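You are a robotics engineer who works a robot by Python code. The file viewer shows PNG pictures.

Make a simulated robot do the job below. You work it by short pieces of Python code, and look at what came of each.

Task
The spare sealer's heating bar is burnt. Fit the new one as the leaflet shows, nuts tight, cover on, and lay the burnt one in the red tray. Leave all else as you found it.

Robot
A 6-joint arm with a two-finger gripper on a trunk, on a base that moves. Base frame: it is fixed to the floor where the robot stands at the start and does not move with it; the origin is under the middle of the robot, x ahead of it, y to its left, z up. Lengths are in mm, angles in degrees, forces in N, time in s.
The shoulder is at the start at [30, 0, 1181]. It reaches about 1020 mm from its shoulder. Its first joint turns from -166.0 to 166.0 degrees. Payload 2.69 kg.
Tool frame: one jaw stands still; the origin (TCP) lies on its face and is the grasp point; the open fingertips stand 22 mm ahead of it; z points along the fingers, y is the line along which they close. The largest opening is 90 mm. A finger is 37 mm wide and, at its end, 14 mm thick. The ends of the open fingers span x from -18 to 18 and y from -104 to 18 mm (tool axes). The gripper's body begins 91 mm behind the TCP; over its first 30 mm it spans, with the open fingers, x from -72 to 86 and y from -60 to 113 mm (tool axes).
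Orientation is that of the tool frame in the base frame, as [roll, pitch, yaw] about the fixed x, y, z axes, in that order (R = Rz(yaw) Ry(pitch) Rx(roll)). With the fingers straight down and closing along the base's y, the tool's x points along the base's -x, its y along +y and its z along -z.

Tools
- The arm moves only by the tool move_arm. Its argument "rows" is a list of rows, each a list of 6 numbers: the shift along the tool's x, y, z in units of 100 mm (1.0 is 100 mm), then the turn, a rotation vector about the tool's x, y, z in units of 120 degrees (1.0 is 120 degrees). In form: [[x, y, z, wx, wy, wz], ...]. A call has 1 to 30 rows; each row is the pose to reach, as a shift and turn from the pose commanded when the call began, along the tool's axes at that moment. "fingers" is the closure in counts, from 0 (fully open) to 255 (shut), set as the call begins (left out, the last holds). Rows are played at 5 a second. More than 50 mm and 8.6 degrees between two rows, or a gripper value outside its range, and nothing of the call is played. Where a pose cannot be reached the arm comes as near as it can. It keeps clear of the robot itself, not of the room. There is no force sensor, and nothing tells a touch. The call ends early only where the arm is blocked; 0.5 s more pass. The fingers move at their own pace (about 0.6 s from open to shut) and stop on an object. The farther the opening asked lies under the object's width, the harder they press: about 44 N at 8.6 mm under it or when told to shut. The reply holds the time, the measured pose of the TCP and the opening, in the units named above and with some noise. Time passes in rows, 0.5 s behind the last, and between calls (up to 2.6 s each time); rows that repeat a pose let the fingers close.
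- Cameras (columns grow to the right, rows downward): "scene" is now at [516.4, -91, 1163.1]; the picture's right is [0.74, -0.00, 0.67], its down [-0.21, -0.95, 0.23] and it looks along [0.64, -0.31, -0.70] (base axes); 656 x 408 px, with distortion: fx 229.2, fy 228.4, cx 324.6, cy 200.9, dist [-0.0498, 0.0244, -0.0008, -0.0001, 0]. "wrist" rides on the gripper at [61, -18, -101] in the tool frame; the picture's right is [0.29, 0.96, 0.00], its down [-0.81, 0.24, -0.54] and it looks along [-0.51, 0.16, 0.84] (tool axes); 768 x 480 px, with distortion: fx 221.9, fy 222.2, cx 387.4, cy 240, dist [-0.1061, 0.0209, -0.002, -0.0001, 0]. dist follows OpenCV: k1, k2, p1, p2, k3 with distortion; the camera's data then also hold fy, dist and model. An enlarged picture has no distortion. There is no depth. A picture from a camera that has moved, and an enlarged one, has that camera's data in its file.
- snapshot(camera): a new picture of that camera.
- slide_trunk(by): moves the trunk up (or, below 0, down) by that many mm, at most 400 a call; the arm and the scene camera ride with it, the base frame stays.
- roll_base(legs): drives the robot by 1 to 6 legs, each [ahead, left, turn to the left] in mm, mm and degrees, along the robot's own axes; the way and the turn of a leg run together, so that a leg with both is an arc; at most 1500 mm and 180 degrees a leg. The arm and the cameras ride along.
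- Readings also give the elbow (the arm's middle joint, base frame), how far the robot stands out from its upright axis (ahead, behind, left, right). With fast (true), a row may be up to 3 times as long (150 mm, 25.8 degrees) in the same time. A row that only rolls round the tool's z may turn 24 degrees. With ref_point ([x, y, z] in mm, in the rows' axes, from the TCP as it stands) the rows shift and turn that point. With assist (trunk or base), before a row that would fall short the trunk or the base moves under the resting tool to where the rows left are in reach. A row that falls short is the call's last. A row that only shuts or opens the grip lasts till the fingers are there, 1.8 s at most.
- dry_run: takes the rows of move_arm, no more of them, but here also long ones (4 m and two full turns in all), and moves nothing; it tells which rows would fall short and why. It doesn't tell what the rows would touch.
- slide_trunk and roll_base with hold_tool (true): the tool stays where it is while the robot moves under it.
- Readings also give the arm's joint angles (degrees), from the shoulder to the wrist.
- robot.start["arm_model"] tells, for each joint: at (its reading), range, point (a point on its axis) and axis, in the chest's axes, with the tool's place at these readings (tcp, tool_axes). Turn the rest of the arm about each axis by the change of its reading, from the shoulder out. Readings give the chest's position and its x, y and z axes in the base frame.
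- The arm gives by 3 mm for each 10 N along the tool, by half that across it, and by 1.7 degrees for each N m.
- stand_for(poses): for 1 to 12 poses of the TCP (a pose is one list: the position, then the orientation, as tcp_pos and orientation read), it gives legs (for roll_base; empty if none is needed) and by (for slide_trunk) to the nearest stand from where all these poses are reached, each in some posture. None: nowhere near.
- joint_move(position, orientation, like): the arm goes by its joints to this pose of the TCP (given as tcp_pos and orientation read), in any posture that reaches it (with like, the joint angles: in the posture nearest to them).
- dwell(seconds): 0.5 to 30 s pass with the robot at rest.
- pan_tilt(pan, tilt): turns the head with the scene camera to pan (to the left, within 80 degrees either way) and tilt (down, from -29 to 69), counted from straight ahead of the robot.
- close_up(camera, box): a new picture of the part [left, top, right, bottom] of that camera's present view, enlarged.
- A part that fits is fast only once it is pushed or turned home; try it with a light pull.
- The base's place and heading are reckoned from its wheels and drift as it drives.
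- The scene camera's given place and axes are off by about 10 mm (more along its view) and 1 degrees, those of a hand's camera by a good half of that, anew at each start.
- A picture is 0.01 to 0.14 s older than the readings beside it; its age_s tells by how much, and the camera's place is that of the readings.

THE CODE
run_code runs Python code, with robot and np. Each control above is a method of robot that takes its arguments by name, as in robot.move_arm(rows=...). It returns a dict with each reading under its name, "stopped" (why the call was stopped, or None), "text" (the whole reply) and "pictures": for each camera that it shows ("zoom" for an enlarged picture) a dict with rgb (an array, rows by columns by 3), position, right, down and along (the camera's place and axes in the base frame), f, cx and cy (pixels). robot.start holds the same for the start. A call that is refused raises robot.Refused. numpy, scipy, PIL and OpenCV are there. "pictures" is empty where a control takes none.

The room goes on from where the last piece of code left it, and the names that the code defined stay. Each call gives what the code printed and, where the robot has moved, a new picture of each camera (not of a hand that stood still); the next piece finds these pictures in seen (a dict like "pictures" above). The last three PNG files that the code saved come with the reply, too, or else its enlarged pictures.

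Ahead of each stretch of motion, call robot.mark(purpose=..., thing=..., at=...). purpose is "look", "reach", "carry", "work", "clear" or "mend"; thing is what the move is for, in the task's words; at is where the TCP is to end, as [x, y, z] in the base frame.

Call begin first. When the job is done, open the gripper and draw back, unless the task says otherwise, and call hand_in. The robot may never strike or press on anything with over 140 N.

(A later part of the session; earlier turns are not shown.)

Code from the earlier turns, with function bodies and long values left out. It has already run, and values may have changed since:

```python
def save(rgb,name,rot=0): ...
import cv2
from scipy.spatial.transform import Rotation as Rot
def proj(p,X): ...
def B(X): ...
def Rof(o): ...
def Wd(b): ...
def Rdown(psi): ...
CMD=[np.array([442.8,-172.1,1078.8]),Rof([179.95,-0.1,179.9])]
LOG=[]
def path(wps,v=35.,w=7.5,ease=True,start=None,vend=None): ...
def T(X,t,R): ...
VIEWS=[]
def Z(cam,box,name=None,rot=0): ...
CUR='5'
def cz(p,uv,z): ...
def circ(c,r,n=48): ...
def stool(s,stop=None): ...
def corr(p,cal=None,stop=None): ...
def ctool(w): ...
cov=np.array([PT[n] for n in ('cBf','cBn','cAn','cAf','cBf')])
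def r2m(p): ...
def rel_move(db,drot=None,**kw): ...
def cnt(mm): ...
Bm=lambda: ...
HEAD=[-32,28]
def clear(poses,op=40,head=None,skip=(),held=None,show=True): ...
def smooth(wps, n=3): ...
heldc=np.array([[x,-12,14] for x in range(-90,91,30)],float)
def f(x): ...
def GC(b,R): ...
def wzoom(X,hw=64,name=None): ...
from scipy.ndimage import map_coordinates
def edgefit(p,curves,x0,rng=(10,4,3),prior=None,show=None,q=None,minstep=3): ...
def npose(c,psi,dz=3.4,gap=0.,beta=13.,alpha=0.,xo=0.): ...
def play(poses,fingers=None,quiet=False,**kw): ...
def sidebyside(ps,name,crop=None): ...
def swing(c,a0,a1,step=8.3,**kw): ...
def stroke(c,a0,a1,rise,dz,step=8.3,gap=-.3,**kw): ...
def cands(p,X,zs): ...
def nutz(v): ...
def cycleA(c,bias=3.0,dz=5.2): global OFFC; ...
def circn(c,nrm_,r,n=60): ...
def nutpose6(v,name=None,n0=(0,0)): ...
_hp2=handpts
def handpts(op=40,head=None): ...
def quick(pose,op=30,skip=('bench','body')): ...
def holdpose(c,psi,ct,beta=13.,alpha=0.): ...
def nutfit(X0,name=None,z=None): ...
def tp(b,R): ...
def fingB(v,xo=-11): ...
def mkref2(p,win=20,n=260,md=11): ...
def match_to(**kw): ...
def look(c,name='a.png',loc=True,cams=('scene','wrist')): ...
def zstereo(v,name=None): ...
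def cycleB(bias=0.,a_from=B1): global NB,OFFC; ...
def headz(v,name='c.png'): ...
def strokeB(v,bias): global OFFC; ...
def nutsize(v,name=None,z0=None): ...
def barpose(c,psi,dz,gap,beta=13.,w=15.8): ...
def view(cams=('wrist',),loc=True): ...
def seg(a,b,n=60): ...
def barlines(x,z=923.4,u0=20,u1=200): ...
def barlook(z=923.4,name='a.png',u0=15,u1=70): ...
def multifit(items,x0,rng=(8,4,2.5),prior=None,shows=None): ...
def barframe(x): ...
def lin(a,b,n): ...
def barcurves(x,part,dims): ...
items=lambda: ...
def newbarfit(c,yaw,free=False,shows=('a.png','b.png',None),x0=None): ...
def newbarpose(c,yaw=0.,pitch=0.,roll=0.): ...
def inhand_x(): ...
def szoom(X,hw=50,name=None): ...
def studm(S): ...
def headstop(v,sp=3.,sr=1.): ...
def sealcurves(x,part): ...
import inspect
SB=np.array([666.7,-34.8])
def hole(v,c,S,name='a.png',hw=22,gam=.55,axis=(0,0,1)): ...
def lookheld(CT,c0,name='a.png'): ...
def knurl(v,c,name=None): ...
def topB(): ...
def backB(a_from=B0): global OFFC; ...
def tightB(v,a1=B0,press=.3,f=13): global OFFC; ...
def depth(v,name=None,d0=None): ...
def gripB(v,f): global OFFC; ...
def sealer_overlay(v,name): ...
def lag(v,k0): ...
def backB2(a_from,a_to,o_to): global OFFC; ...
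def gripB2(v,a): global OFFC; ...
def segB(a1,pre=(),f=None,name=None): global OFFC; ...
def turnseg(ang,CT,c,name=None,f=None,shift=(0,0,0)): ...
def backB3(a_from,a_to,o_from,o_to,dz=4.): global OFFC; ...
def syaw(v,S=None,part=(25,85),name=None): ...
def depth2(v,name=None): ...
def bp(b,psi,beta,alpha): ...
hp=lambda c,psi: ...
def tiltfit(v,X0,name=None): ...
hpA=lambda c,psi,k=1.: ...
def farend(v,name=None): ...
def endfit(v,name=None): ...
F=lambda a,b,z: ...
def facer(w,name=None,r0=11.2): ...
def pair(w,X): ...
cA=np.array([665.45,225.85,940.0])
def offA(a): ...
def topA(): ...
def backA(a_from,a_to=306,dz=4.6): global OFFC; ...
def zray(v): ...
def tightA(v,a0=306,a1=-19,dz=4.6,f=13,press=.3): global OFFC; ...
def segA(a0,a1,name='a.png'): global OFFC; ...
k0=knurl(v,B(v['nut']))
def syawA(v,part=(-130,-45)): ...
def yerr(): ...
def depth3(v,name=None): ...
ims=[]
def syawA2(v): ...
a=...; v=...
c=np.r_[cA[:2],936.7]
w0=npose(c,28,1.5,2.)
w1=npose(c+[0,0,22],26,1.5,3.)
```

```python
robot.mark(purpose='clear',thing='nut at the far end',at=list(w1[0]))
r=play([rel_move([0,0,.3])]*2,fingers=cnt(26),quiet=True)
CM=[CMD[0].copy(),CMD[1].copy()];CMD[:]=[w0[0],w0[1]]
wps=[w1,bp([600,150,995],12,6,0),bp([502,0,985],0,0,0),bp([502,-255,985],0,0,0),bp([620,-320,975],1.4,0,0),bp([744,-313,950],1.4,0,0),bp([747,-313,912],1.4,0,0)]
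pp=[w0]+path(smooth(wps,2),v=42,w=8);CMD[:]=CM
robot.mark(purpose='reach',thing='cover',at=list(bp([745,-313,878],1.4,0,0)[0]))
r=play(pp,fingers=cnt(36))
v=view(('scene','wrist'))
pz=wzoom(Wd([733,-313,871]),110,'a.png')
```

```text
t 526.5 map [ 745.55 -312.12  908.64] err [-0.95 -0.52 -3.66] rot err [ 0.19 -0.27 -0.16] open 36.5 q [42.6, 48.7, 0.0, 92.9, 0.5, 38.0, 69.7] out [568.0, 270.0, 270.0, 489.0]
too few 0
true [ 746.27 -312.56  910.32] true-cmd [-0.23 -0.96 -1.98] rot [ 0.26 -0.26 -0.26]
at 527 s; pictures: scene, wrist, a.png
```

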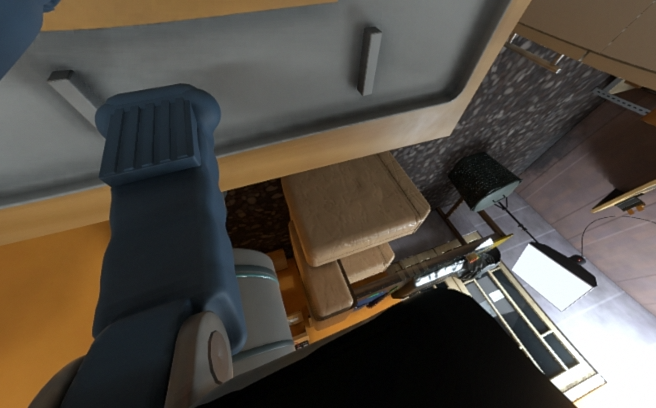

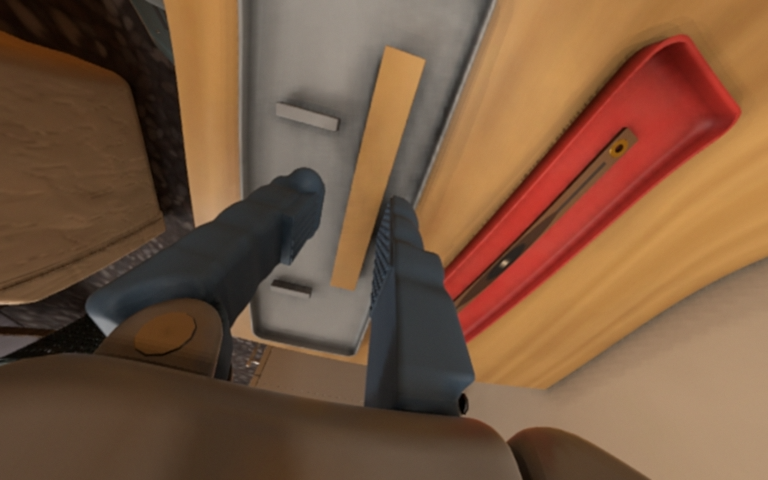

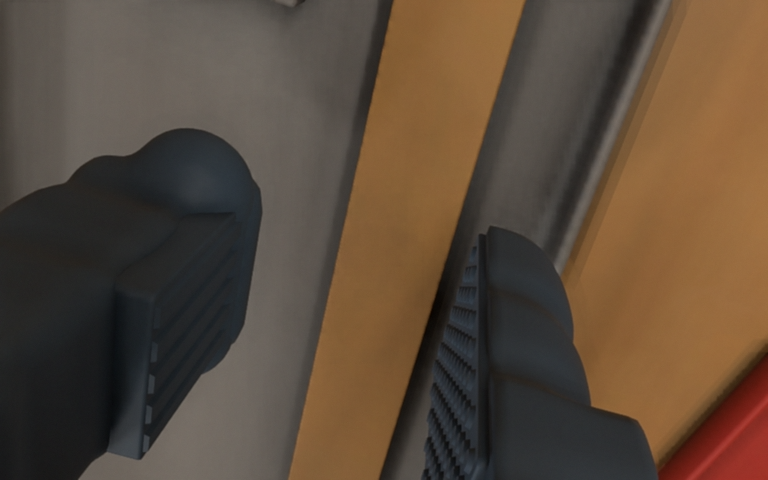

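```python
def covercurves(x,parts,L=180.,W=23.):
    F=barframe(x);out=[]
    for p in parts:
        if p[0]=='side': out.append(F(lin([p[1]*W/2,p[2],0],[p[1]*W/2,p[3],0],50)))
        else: out.append(F(lin([-W/2+2,p[1]*L/2,0],[W/2-2,p[1]*L/2,0],30)))
    return out
def coverfit(x0,prior=(5,5,5,3,.05,.05),shows=('a.png','b.png','c.png'),L=180.,W=23.):
    F=barframe(x0);Z1=wzoom(F([[0,-70,0]])[0],70);Z2=wzoom(F([[0,70,0]])[0],50);Z3=wzoom(F([[0,-15,0]])[0],70)
    it=[(Z1,lambda x:covercurves(x,[('side',-1,-87,-55),('side',1,-87,-55),('end',-1)],L,W)),(Z2,lambda x:covercurves(x,[('side',-1,35,87),('side',1,55,87),('end',1)],L,W)),(Z3,lambda x:covercurves(x,[('side',-1,-45,-22),('side',1,-45,-22)],L,W))]
    x,e,sd=multifit(it,np.array(x0,float),rng=(22,12,6,3),prior=list(prior),shows=shows)
    t,R=stool(CUR);F=barframe(x);print('cover',x,e,sd,'centre in tool',T(F([[0,0,0]])[0],t,R),'far edge',T(F([[W/2,0,0]])[0],t,R));return x
w=robot.snapshot(camera='wrist')['pictures']['wrist']|dict(cam='wrist',stop=CUR)
print([cz(w,uv,871).round(1) for uv in [(386,46),(425,60),(332,286),(355,290)]])
xc=coverfit([733,-313,871,1.4,0,0])
print('rim inner/outer',cz(pz,(640,60),872),cz(pz,(668,10),872),cz(pz,(560,255),872),cz(pz,(610,100),856))
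```

```text
[array([ 719.3, -222.9,  871. ]), array([ 741.3, -222.2,  871. ]), array([ 725.5, -401.2,  871. ]), array([ 746.7, -399.1,  871. ])]
cover [ 732.82 -312.54  869.59    1.48    0.01    0.  ] 0.25 [0.   0.08 0.05 0.   0.02 0.02] centre in tool [  0.1  -13.64  40.67] far edge [ 0.17 -2.14 40.72]
rim inner/outer [ 766.41 -261.99  872.  ] [ 767.57 -252.8   872.  ] [ 766.95 -302.75  872.  ] [ 767.8  -272.53  856.  ]
at 527 s; pictures: a.png, b.png, c.png
```

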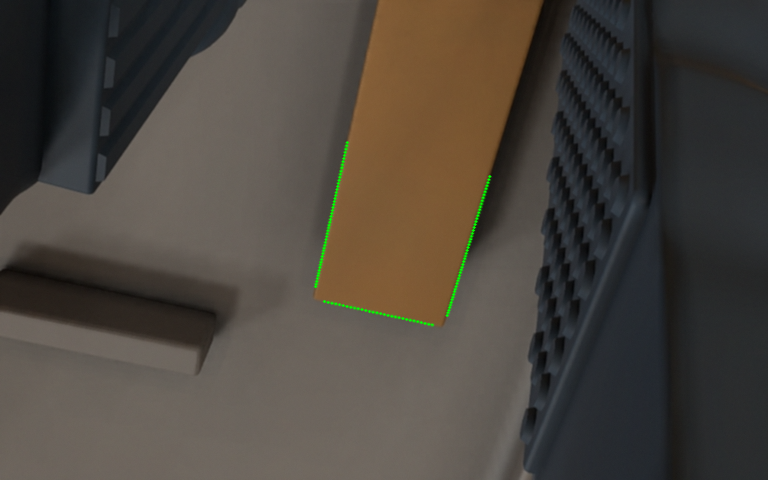

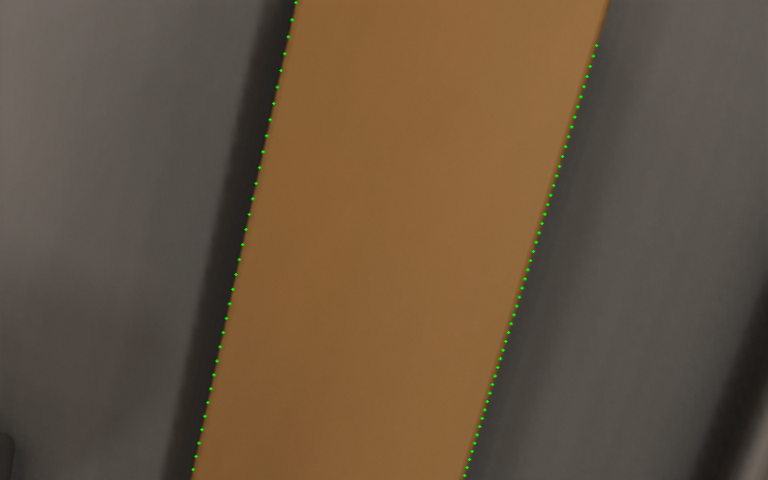

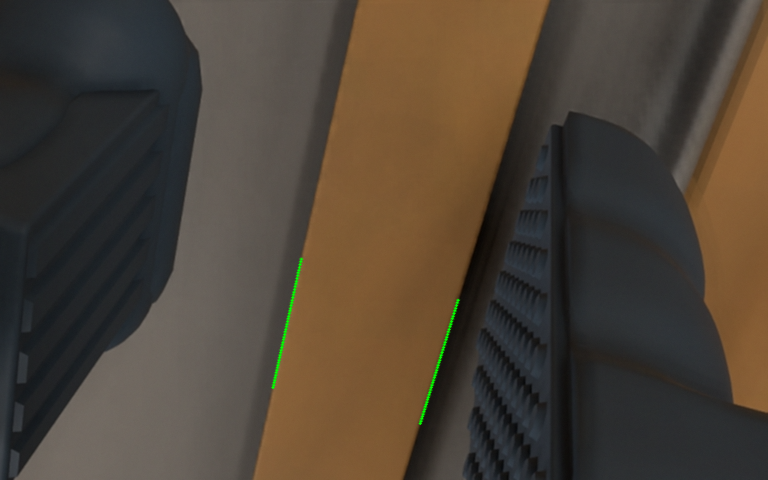

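```python
r=play(path([rel_move([-.6,0,-32.],[0,0,.3])],v=14),fingers=cnt(32))
v=view(('wrist',),loc=False)
def coverfit(x0,prior=(5,5,5,3,.05,.05),shows=('a.png','b.png',None),L=180.,W=23.):
    F=barframe(x0);Z1=wzoom(F([[0,-70,0]])[0],70);Z2=wzoom(F([[0,78,0]])[0],75);Z3=wzoom(F([[0,25,0]])[0],70)
    it=[(Z1,lambda x:covercurves(x,[('side',-1,-87,-60),('side',1,-87,-70),('end',-1)],L,W)),(Z2,lambda x:covercurves(x,[('side',-1,55,87),('side',1,55,87),('end',1)],L,W)),(Z3,lambda x:covercurves(x,[('side',-1,25,45),('side',1,25,45)],L,W))]
    x,e,sd=multifit(it,np.array(x0,float),rng=(22,12,6,3),prior=list(prior),shows=shows)
    t,R=stool(CUR);F=barframe(x);print('cover',x,e,sd,'centre in tool',T(F([[0,0,0]])[0],t,R),'far edge',T(F([[W/2,0,0]])[0],t,R));return x
xc=coverfit(xc)
```

```text
t 527.7 map [ 747.36 -312.52  878.34] err [ 1.47 -0.91 -1.96] rot err [ 0.29 -0.17  0.04] open 32.1 q [42.5, 52.1, 0.0, 91.8, 0.5, 35.9, 69.2] out [570.0, 270.0, 270.0, 490.0]
true [ 746.87 -312.76  879.17] true-cmd [ 0.98 -1.15 -1.13] rot [ 0.38 -0.11 -0.01]
cover [ 731.59 -312.22  869.48    1.54   -0.13    0.  ] 0.25 [0.   0.02 0.02 0.   0.02 0.02] centre in tool [  0.93 -15.28   9.66] far edge [ 0.9  -3.78  9.69]
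at 528 s; pictures: scene, wrist, a.png, b.png
```

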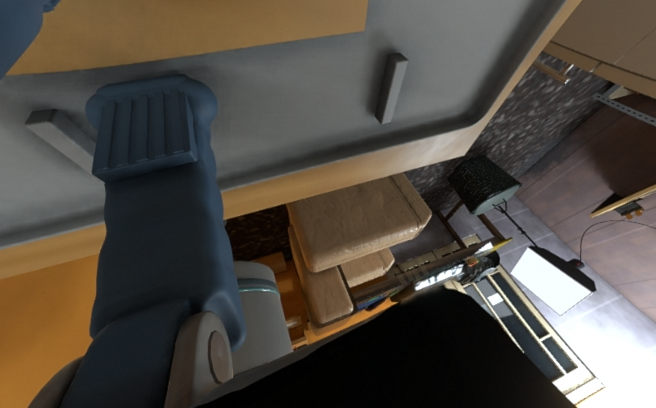

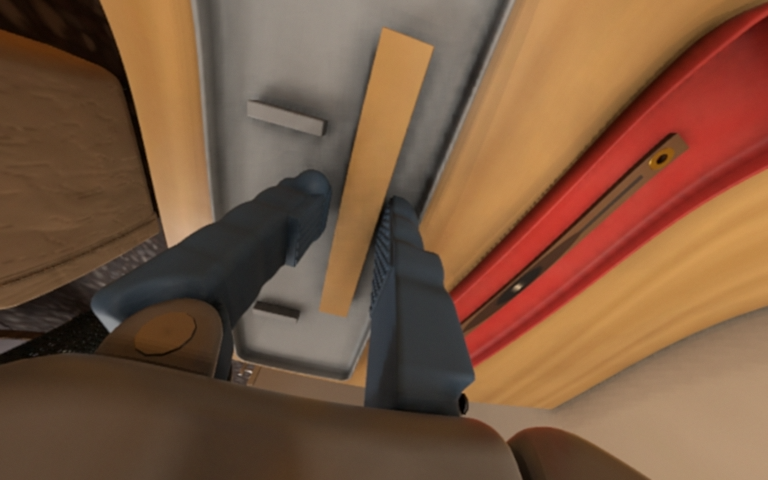

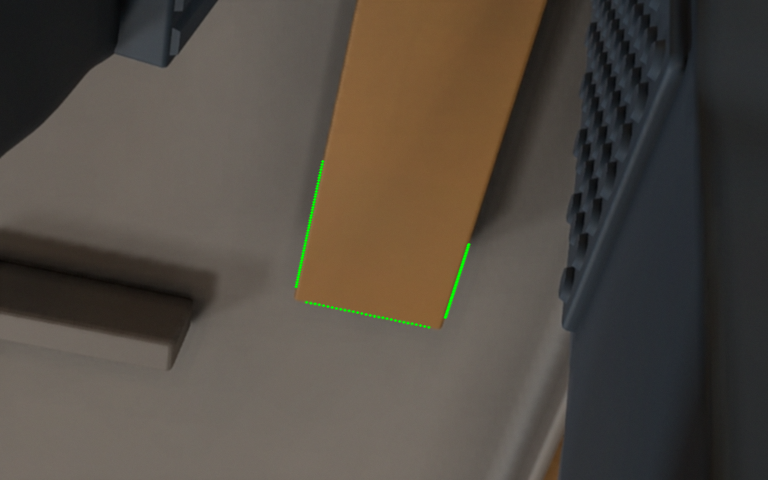

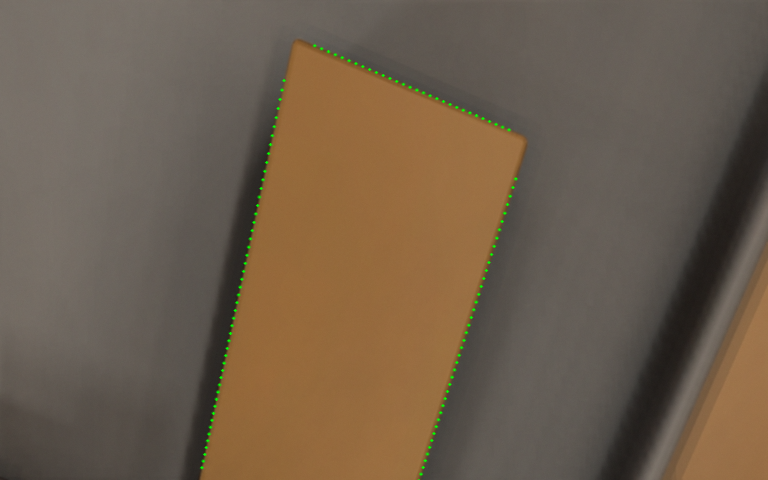

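```python
r=play([rel_move([-2.,.4,-1.5]),rel_move([-3.1,.6,-3.0])])
v=view(('wrist',),loc=False);xc=coverfit(xc,shows=(None,None,None))
```

```text
t 528.5 map [ 743.78 -311.17  876.54] err [ 1.   -0.15 -0.76] rot err [ 0.29 -0.17  0.04] open 32.1 q [42.6, 52.1, 0.0, 92.4, 0.5, 35.3, 69.2] out [567.0, 270.0, 270.0, 488.0]
true [ 743.54 -311.79  876.77] true-cmd [ 0.75 -0.78 -0.53] rot [ 0.27 -0.14  0.02]
cover [ 731.43 -311.76  869.6     1.54   -0.19    0.01] 0.25 [0.   0.02 0.02 0.   0.02 0.03] centre in tool [  0.36 -12.12   7.14] far edge [ 0.32 -0.62  7.18]
at 528 s; pictures: scene, wrist, 4377_zoom.png, 4379_zoom.png, 4381_zoom.png
```

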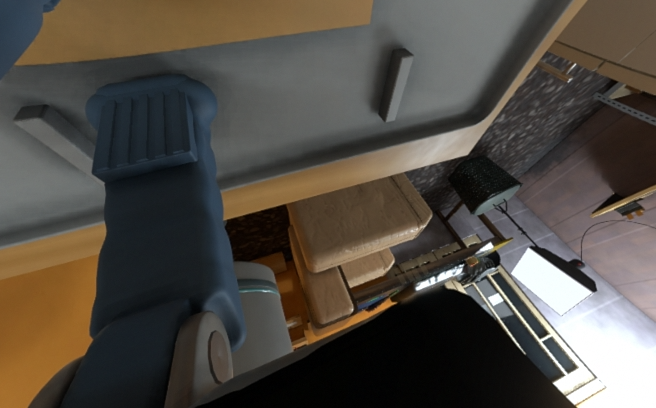

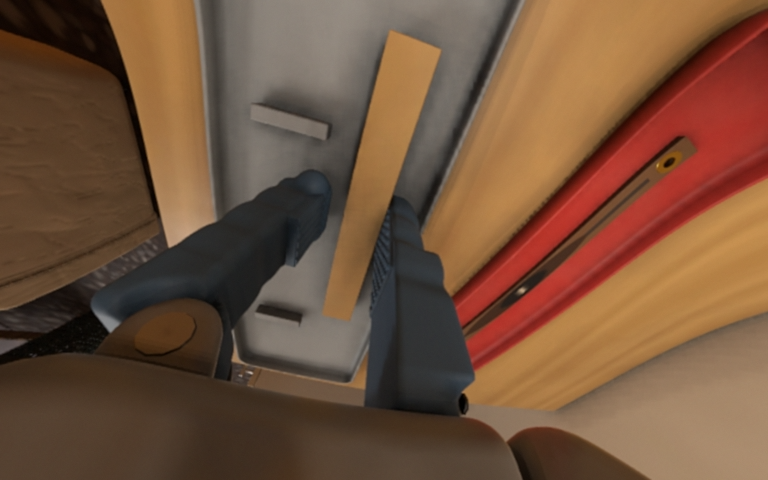

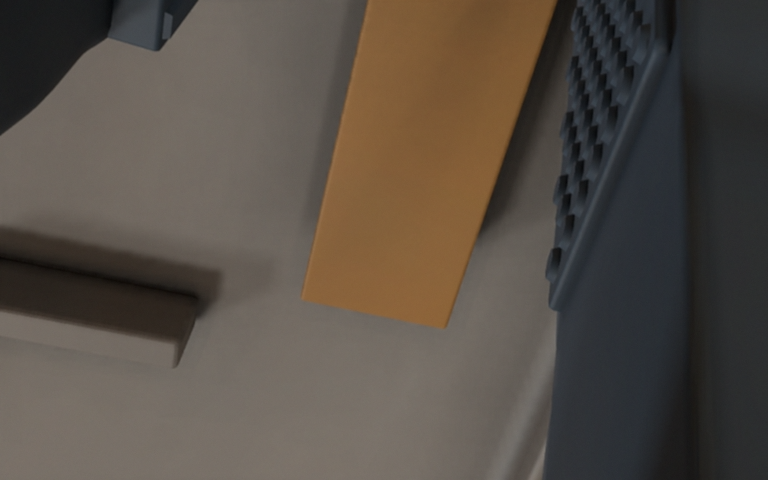

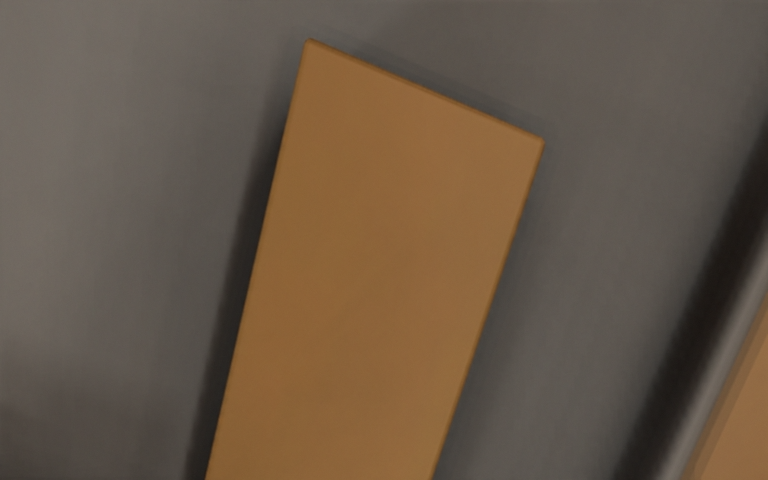

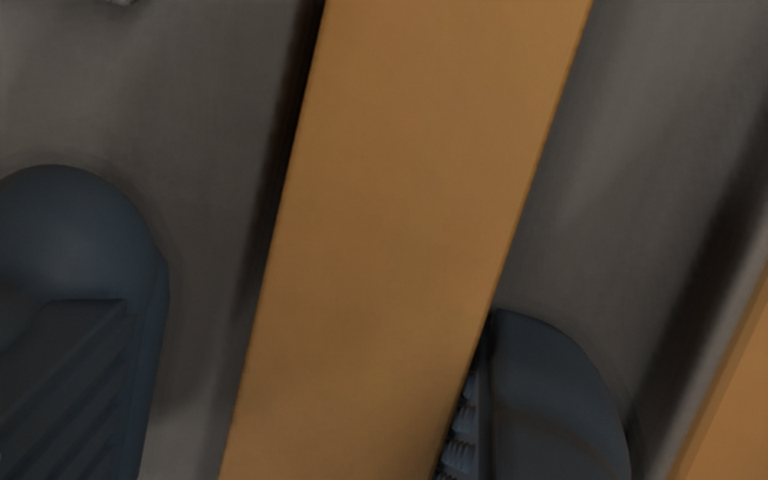

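```python
r=play([rel_move([-.4,0,-.5])]*3,fingers=cnt(15))
v=view(('wrist',),loc=False);xc=coverfit(xc,prior=(5,5,5,3,1,3),shows=(None,None,None))
t,R=stool(CUR);CTC=T(barframe(xc)([[0,0,0]])[0],t,R);RBC=R.T@Bm().T@Rot.from_euler('ZXY',xc[3:6],degrees=True).as_matrix()
def incover():
    t,R=stool(CUR);return np.r_[B(t+R@CTC),Rot.from_matrix(Bm()@R@RBC).as_euler('ZXY',degrees=True)]
if r['opening']>20:
    robot.mark(purpose='carry',thing='cover',at=list(bp([677.6,95.5,932.5],.3,0,0)[0]))
    r=play(path([rel_move([-2,0,45])],v=20))
    v=view(('wrist',),loc=False);xc=coverfit(incover(),prior=(5,5,5,3,1,3))
```

```text
t 529.4 map [ 744.09 -312.34  876.34] err [ 1.71 -1.33 -0.46] rot err [0.18 0.13 0.04] open 22.0 q [42.6, 52.2, 0.0, 92.1, 0.5, 35.7, 69.2] out [567.0, 270.0, 270.0, 489.0]
true [ 743.49 -312.38  876.42] true-cmd [ 1.1  -1.37 -0.38] rot [ 0.38  0.05 -0.  ]
cover [ 732.13 -311.73  868.95    1.54   -0.12    0.74] 0.24 [0.01 0.02 0.02 0.   0.02 0.16] centre in tool [  0.94 -11.34   7.49] far edge [0.91 0.16 7.63]
t 530.8 map [ 741.59 -315.    923.44] err [ 1.18 -4.    1.64] rot err [0.18 0.03 0.04] open 22.0 q [42.9, 47.1, 0.0, 93.6, 0.5, 39.2, 68.9] out [563.0, 270.0, 270.0, 489.0]
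true [ 741.25 -313.7   922.47] true-cmd [ 0.84 -2.7   0.67] rot [ 0.35  0.11 -0.05]
cover [ 729.87 -313.07  915.14    1.47   -0.1     0.49] 0.24 [0.01 0.01 0.02 0.   0.02 0.15] centre in tool [  0.91 -11.34   7.36] far edge [0.87 0.16 7.44]
at 531 s; pictures: scene, wrist, a.png, b.png
```

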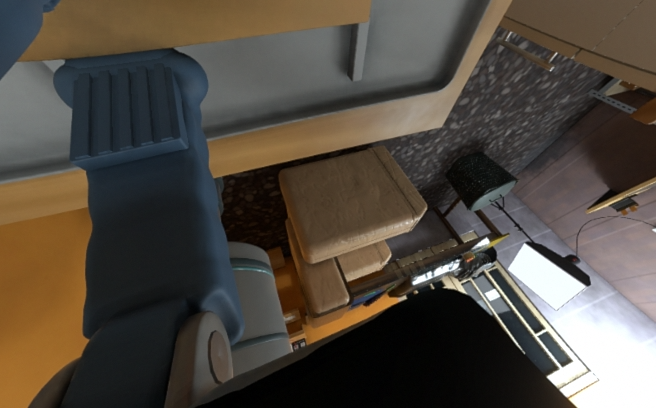

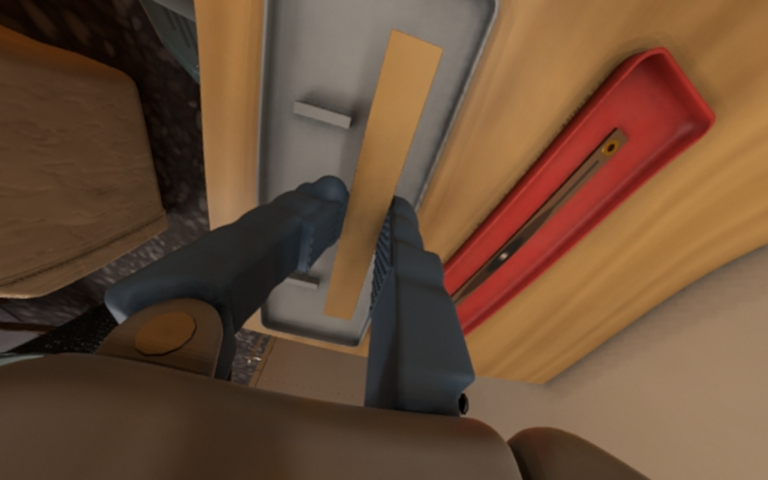

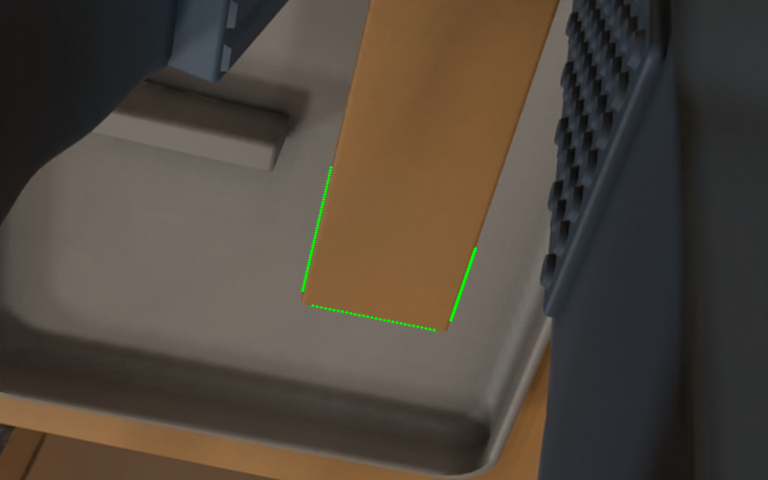

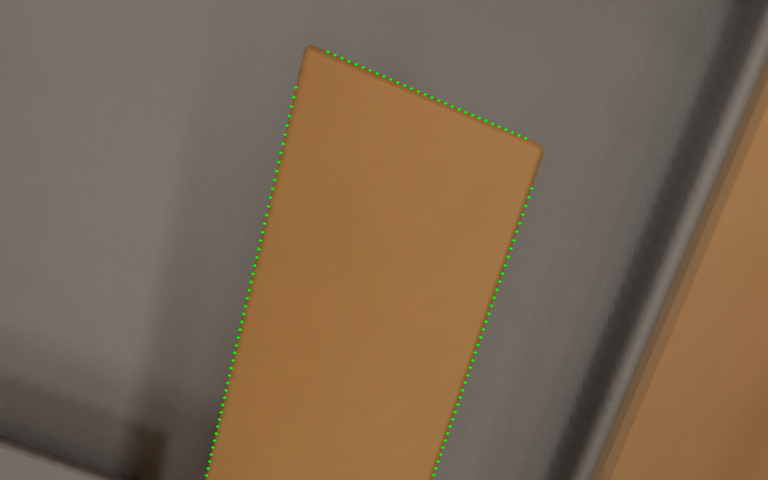

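```python
t,R=stool(CUR);CTC=T(barframe(xc)([[0,0,0]])[0],t,R);RBC=R.T@Bm().T@Rot.from_euler('ZXY',[xc[3],xc[4],.4],degrees=True).as_matrix()
def coverpose(c,yaw=0.,pitch=0.,roll=0.):
    R=Bm().T@Rot.from_euler('ZXY',[yaw,pitch,roll],degrees=True).as_matrix()@RBC.T
    return GC(np.array(c,float)-Bm()@R@CTC,R)
OFFC=np.array([.5,-1.5,0.])
CC=np.array([666.1,95.5])
wps=[coverpose([720,-315,955],1.4),coverpose([610,-320,970],1),coverpose([490,-255,978],.3),coverpose([490,10,978],.3),coverpose([585,92,978],.3),coverpose([*CC,975],.3),coverpose([*CC,953],.3)]
pp=path(smooth(wps,2),v=40,w=8);print(len(pp));_=clear(pp,23,head=HEAD,held=heldc)
r=play(pp)
v=view(('scene','wrist'));xc=coverfit(incover(),prior=(5,5,5,3,1,1))
```

```text
21
{'handle': (30, 'forearm', 0), 'body': (31, 'held', 20)} q [-2. 16.  0. 94.  0. 21. 64.  0.] [ 48.  45.   0. 143.   1.  40. 115.   0.]
t 535.4 map [677.83  94.1  963.12] err [ 0.92 -2.03  2.71] rot err [ 0.33 -0.17  0.35] open 22.0 q [0.7, 37.8, 0.0, 104.8, 0.8, 36.5, 111.8] out [670.0, 270.0, 270.0, 270.0]
loc 175 148 med 0.08 dpos [-0.64  1.36 -1.14] drot [0.03 0.11 0.1 ] vs base [ 0.48  0.66 -0.66] [0.05 0.08 0.11] sd [0.07 0.09 0.16 0.03 0.06 0.03]
true [678.31  94.76 962.46] true-cmd [ 1.4  -1.37  2.05] rot [ 0.24 -0.16  0.27]
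cover [667.04  95.59 955.12   0.65   0.24   0.33] 0.24 [0.01 0.02 0.02 0.   0.02 0.17] centre in tool [  0.89 -11.32   7.26] far edge [0.87 0.18 7.42]
at 535 s; pictures: scene, wrist, a.png, b.png
```

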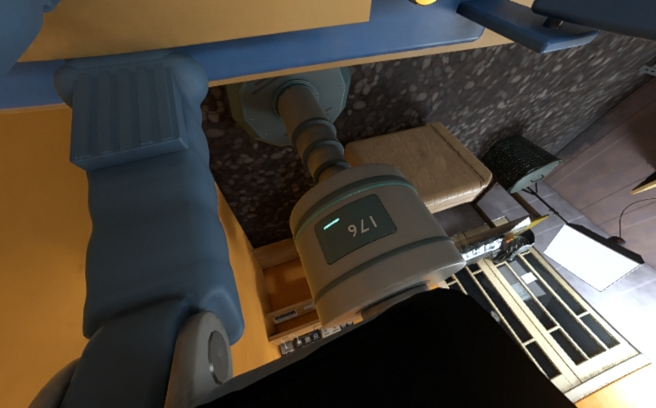

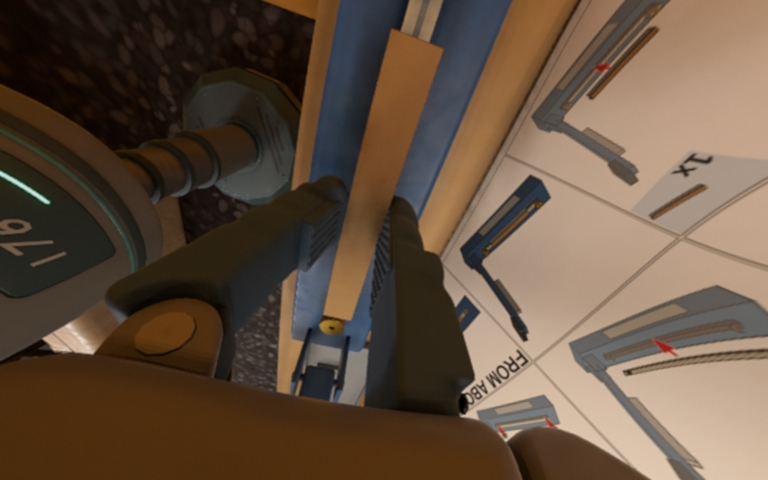

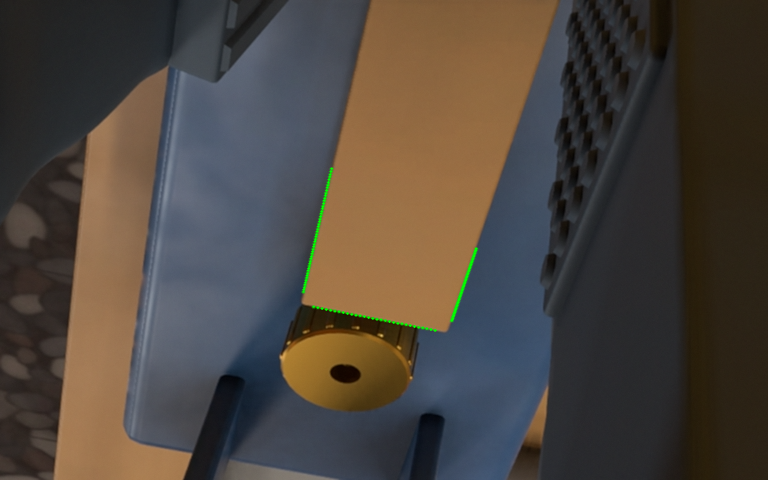

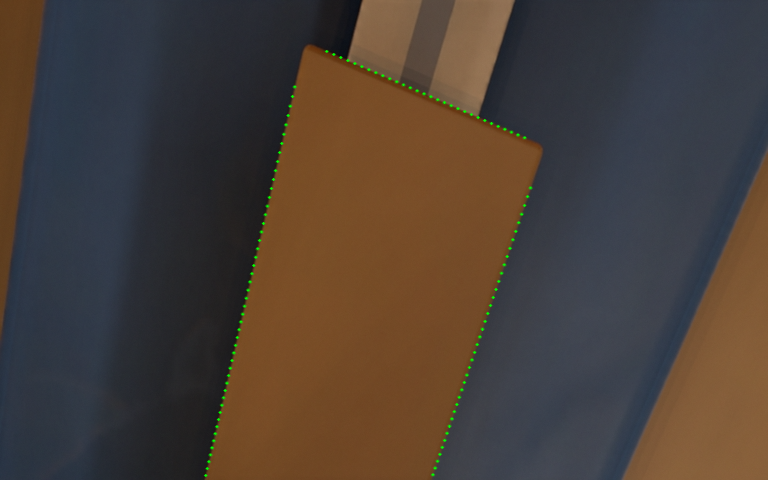

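```python
def seatfit(v,shows=('a.png','b.png')):
    Zn=wzoom(Wd([*SB,936.4]),40)
    xn,e,n=edgefit(Zn,lambda x:[circ([x[0],x[1],936.4],2.83,40),circ([x[0],x[1],936.4],11.55,90)],Wd([*SB,0])[:2],rng=(10,5,3),show=shows[0]);nb=B([*xn,936.4])
    Zb=Z('wrist',[360,0,488,80])
    L=lambda x,a:np.array([Wd([x[0]+a-.005*(u-195),u,923.4]) for u in np.linspace(193,201,25)])
    xb,e2,n2=edgefit(Zb,lambda x:[L(x,-1.72),L(x,1.72),L(x,-7.79),L(x,7.79)],[665.7],rng=(10,5,3),show=shows[1])
    yaw=np.degrees((nb[0]-xb[0])/(195-nb[1]));print('nut B',nb,round(e,2),'bar at u=195',xb,round(e2,2),n2,'yaw',round(yaw,2))
    return np.array([nb[0]-np.radians(yaw)*130,nb[1]+130]),yaw
print(seatfit(v))
```

```text
nut B [666.75 -35.55 936.4 ] 0.27 bar at u=195 [665.4] 1.26 93 yaw 0.34
(array([665.99,  94.45]), np.float64(0.3360700422451706))
at 535 s; pictures: a.png, b.png
```

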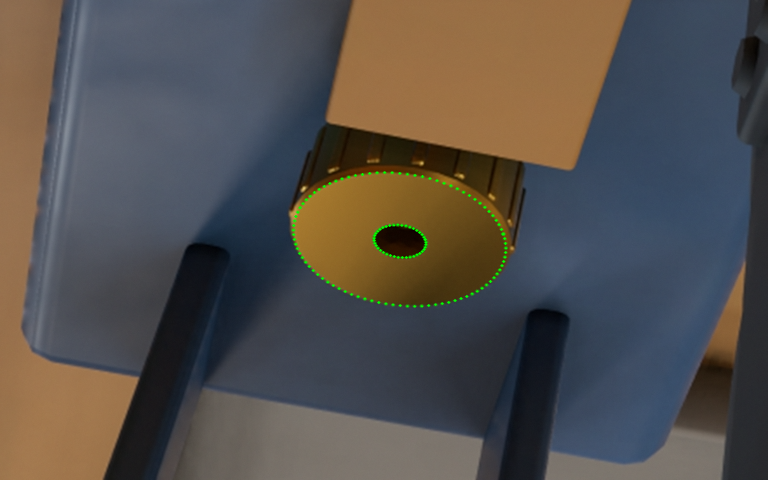

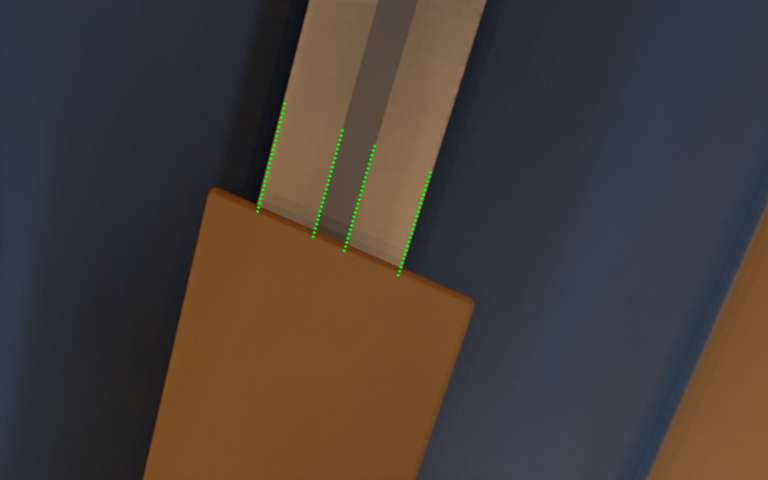

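```python
CC=np.array([666.05,95.3])
r=play(path([rel_move([CC[0]-xc[0],CC[1]-xc[1],-13.5],[-.22,-.15,.3-xc[3]])],v=7))
v=view(('wrist',));xc=coverfit(incover(),prior=(5,5,5,3,1,1),shows=(None,'c.png',None));print(seatfit(v))
```

```text
t 536.2 map [676.8   94.18 949.03] err [ 0.88 -1.66  2.11] rot err [0.45 0.07 0.11] open 22.0 q [0.7, 39.2, 0.0, 105.1, 0.8, 34.9, 112.3] out [669.0, 270.0, 270.0, 270.0]
loc 176 137 med 0.08 dpos [-0.71  0.72 -0.99] drot [-0.06  0.03 -0.02] vs base [ 0.42  0.02 -0.52] [-0.04  0.   -0.01] sd [0.07 0.09 0.18 0.03 0.06 0.03]
true [677.22  94.2  948.51] true-cmd [ 1.3  -1.64  1.6 ] rot [0.44 0.02 0.12]
cover [665.96  95.08 941.23   0.17   0.34   0.35] 0.25 [0.01 0.02 0.02 0.01 0.02 0.18] centre in tool [  0.84 -11.31   7.21] far edge [0.83 0.19 7.36]
nut B [666.81 -35.58 936.4 ] 0.27 bar at u=195 [665.38] 1.13 100 yaw 0.36
(array([666.  ,  94.42]), np.float64(0.35669308234793495))
at 536 s; pictures: scene, wrist, c.png, a.png, b.png
```

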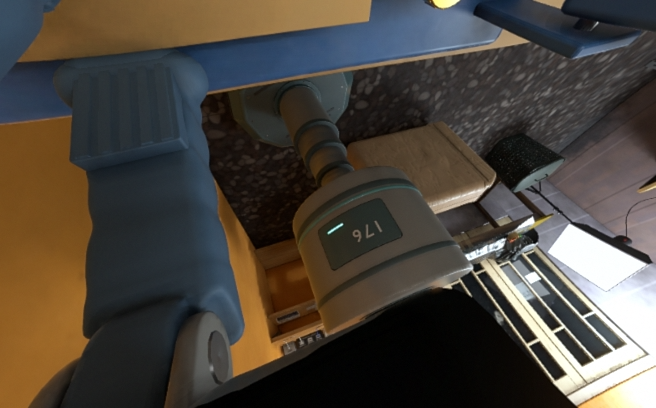

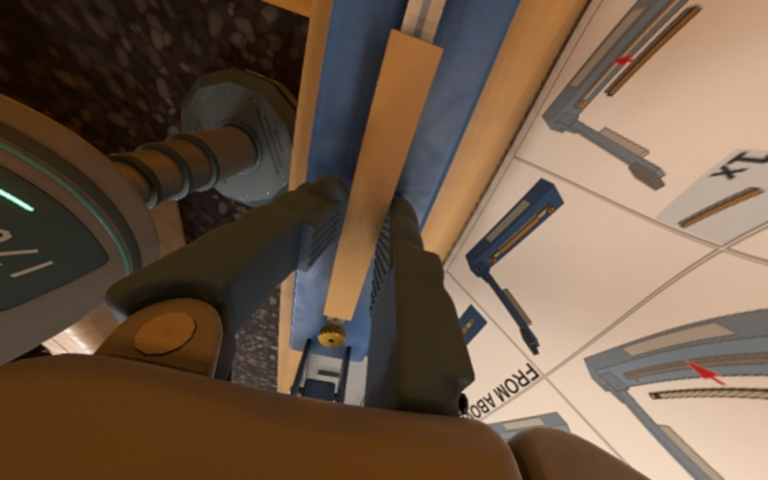

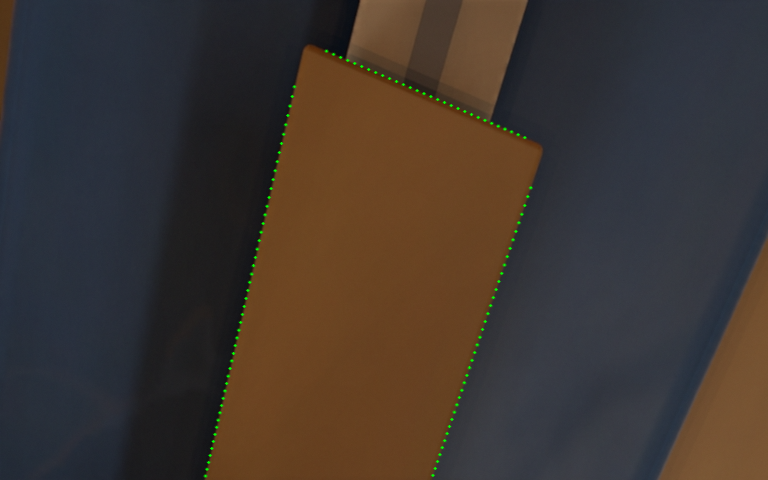

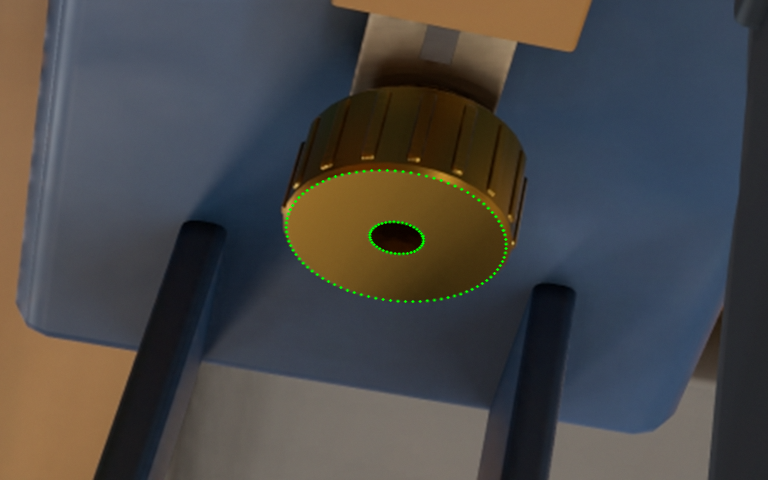

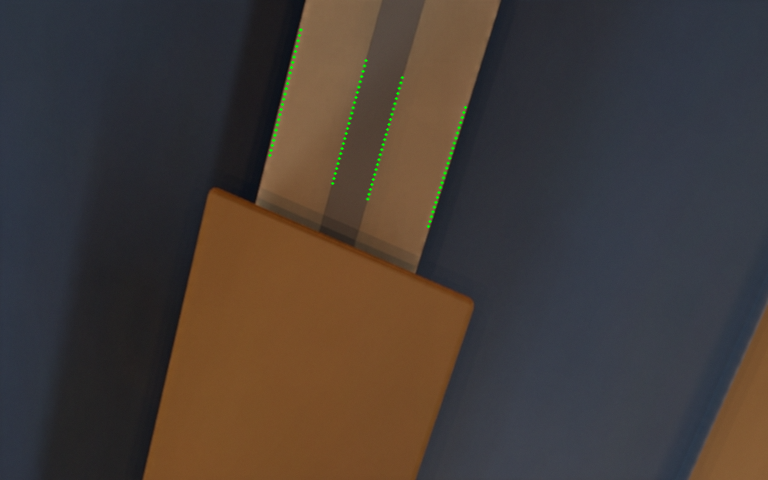

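```python
dr=[-.3,0,.12]
r=play([rel_move([.1,.1,z],dr) for z in (-2,-5,-8,-11,-13,-14.2)])
v=view(('wrist',));xc=coverfit(incover(),prior=(5,5,5,3,1,1),shows=('a.png','b.png',None))
```

```text
t 537.7 map [676.75  95.25 934.02] err [ 0.73 -0.68  1.31] rot err [ 0.25 -0.33 -0.01] open 22.0 q [0.3, 40.8, 0.0, 105.1, -0.4, 33.1, 113.6] out [669.0, 270.0, 270.0, 270.0]
loc 177 121 med 0.1 dpos [-0.57  0.59 -1.45] drot [-0.06  0.03 -0.02] vs base [ 0.56 -0.1  -0.98] [-0.04  0.01 -0.01] sd [0.07 0.09 0.17 0.03 0.06 0.03]
true [677.3   95.15 933.05] true-cmd [ 1.29 -0.78  0.34] rot [ 0.21 -0.37 -0.01]
cover [666.09  95.92 925.71   0.18  -0.13  -0.1 ] 0.25 [0.01 0.01 0.02 0.01 0.02 0.18] centre in tool [  0.81 -11.32   7.18] far edge [0.79 0.18 7.32]
at 538 s; pictures: scene, wrist, a.png, b.png
```

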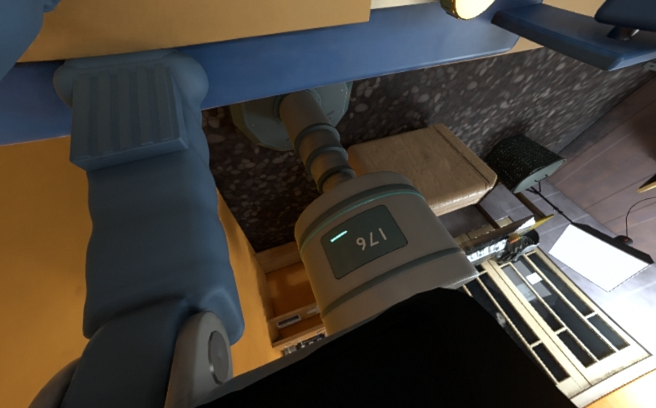

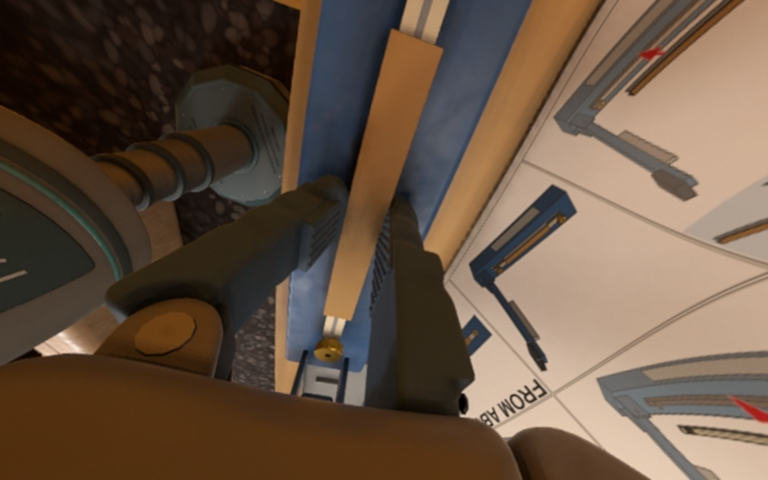

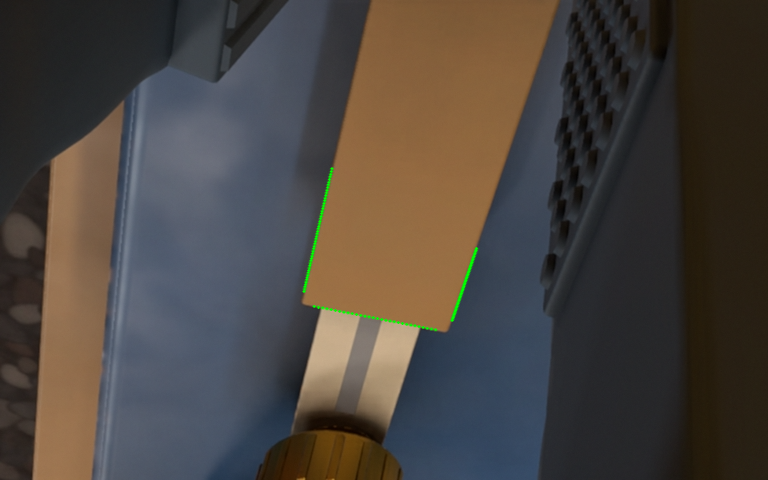

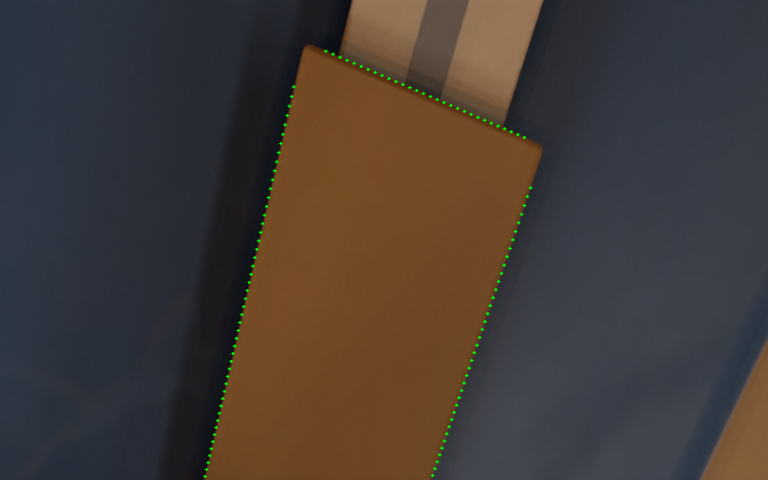

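```python
robot.mark(purpose='work',thing='cover',at=list(rel_move([0,0,-.5])[0]))
r=play([rel_move([0,-.4,z],[0,0,.08]) for z in (-2,-4.5,-7)])
v=view(('wrist',));xc=coverfit(incover(),prior=(5,5,5,3,1,1),shows=('a.png','b.png',None))
```

```text
t 538.4 map [676.96  95.02 933.72] err [ 0.95 -0.51  8.01] rot err [ 0.45 -0.23 -0.09] open 22.0 q [0.5, 41.2, 0.0, 104.7, 0.0, 33.4, 113.1] out [669.0, 270.0, 270.0, 270.0]
loc 178 121 med 0.09 dpos [-0.63  0.6  -1.44] drot [ 0.02  0.06 -0.  ] vs base [ 0.5  -0.1  -0.96] [0.04 0.04 0.01] sd [0.07 0.09 0.17 0.03 0.06 0.03]
true [677.46  94.92 932.76] true-cmd [ 1.45 -0.61  7.05] rot [ 0.36 -0.18 -0.08]
cover [666.23  95.71 925.47   0.2    0.04   0.1 ] 0.24 [0.01 0.01 0.02 0.01 0.02 0.18] centre in tool [  0.8  -11.3    7.17] far edge [0.79 0.2  7.32]
at 538 s; pictures: scene, wrist, a.png, b.png
```

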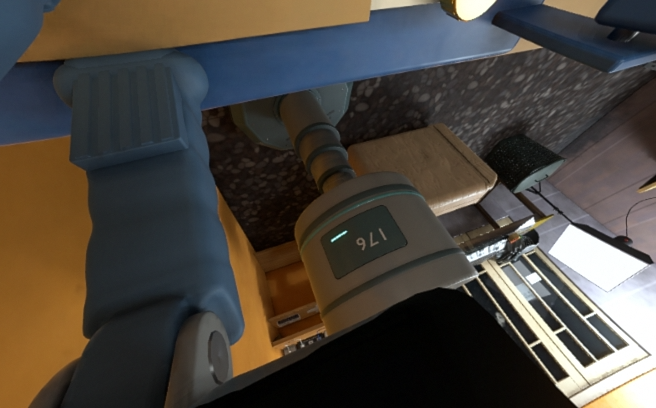

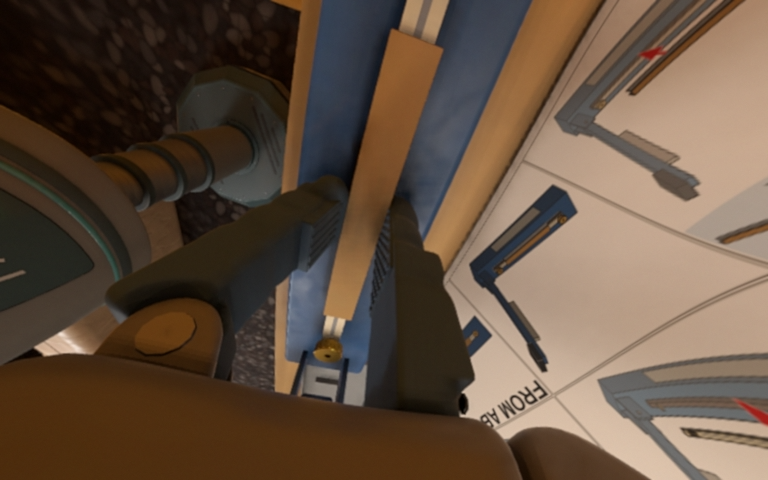

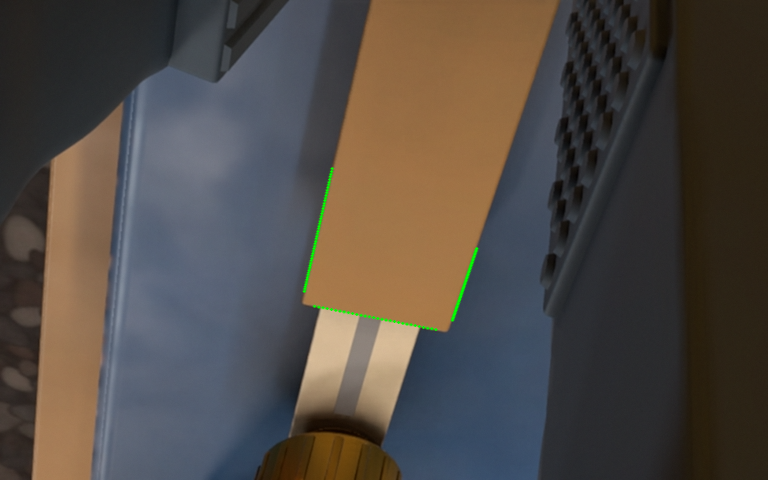

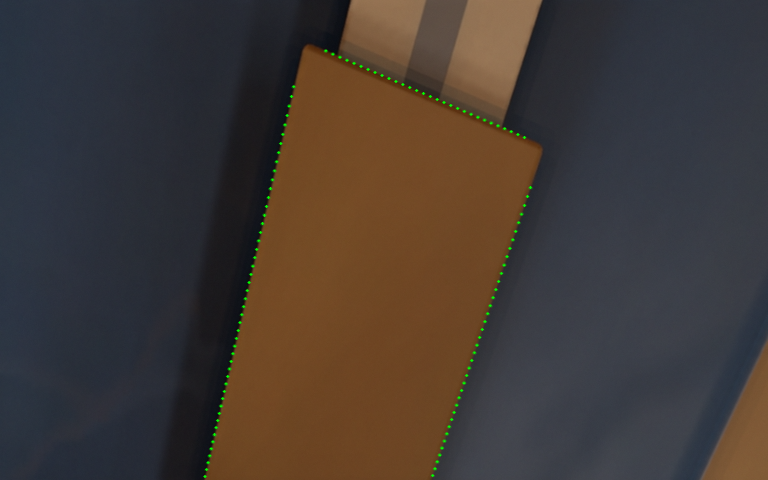

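```python
for o in LOG[:14]:
    print([l for l in o['text'].split('\n')][0][:60],B(r2m(np.array(o['tcp_pos']))).round(1),o['opening'])
print(cov)
Zb=Z('wrist',[280,280,400,380],'a.png')
Zs=Z('scene',[0,0,520,150],'b.png')
```

```text
time_s: 4.6 [ 543.2   30.1 1072.6] 45.7
time_s: 7.9 [ 670.1   99.  1016.5] 45.7
time_s: 15.8 [682.9  94.1 936.1] 40.4
time_s: 16.6 [677.5  95.5 931.7] 40.4
time_s: 17.5 [678.4  94.7 933.7] 21.9
time_s: 19.1 [678.8  96.1 982.7] 21.9
time_s: 24.0 [ 746.9 -396.8  950.6] 21.9
time_s: 26.4 [ 743.4 -313.4  877.5] 21.9
time_s: 27.3 [ 746.4 -310.7  879.5] 28.8
time_s: 32.6 [674.9 216.7 994.9] 28.8
time_s: 35.2 [679.7 214.7 949.8] 36.3
time_s: 35.8 [676.2 216.2 948.1] 36.3
time_s: 36.5 [674.7 216.9 950.7] 11.4
time_s: 37.1 [675.1 216.4 952.8] 35.7
[[ 620.97 -274.3   925.61]
 [ 600.21 -264.8   926.14]
 [ 673.68 -101.3   926.43]
 [ 694.59 -110.49  925.89]
 [ 620.97 -274.3   925.61]]
at 538 s; pictures: a.png, b.png
```

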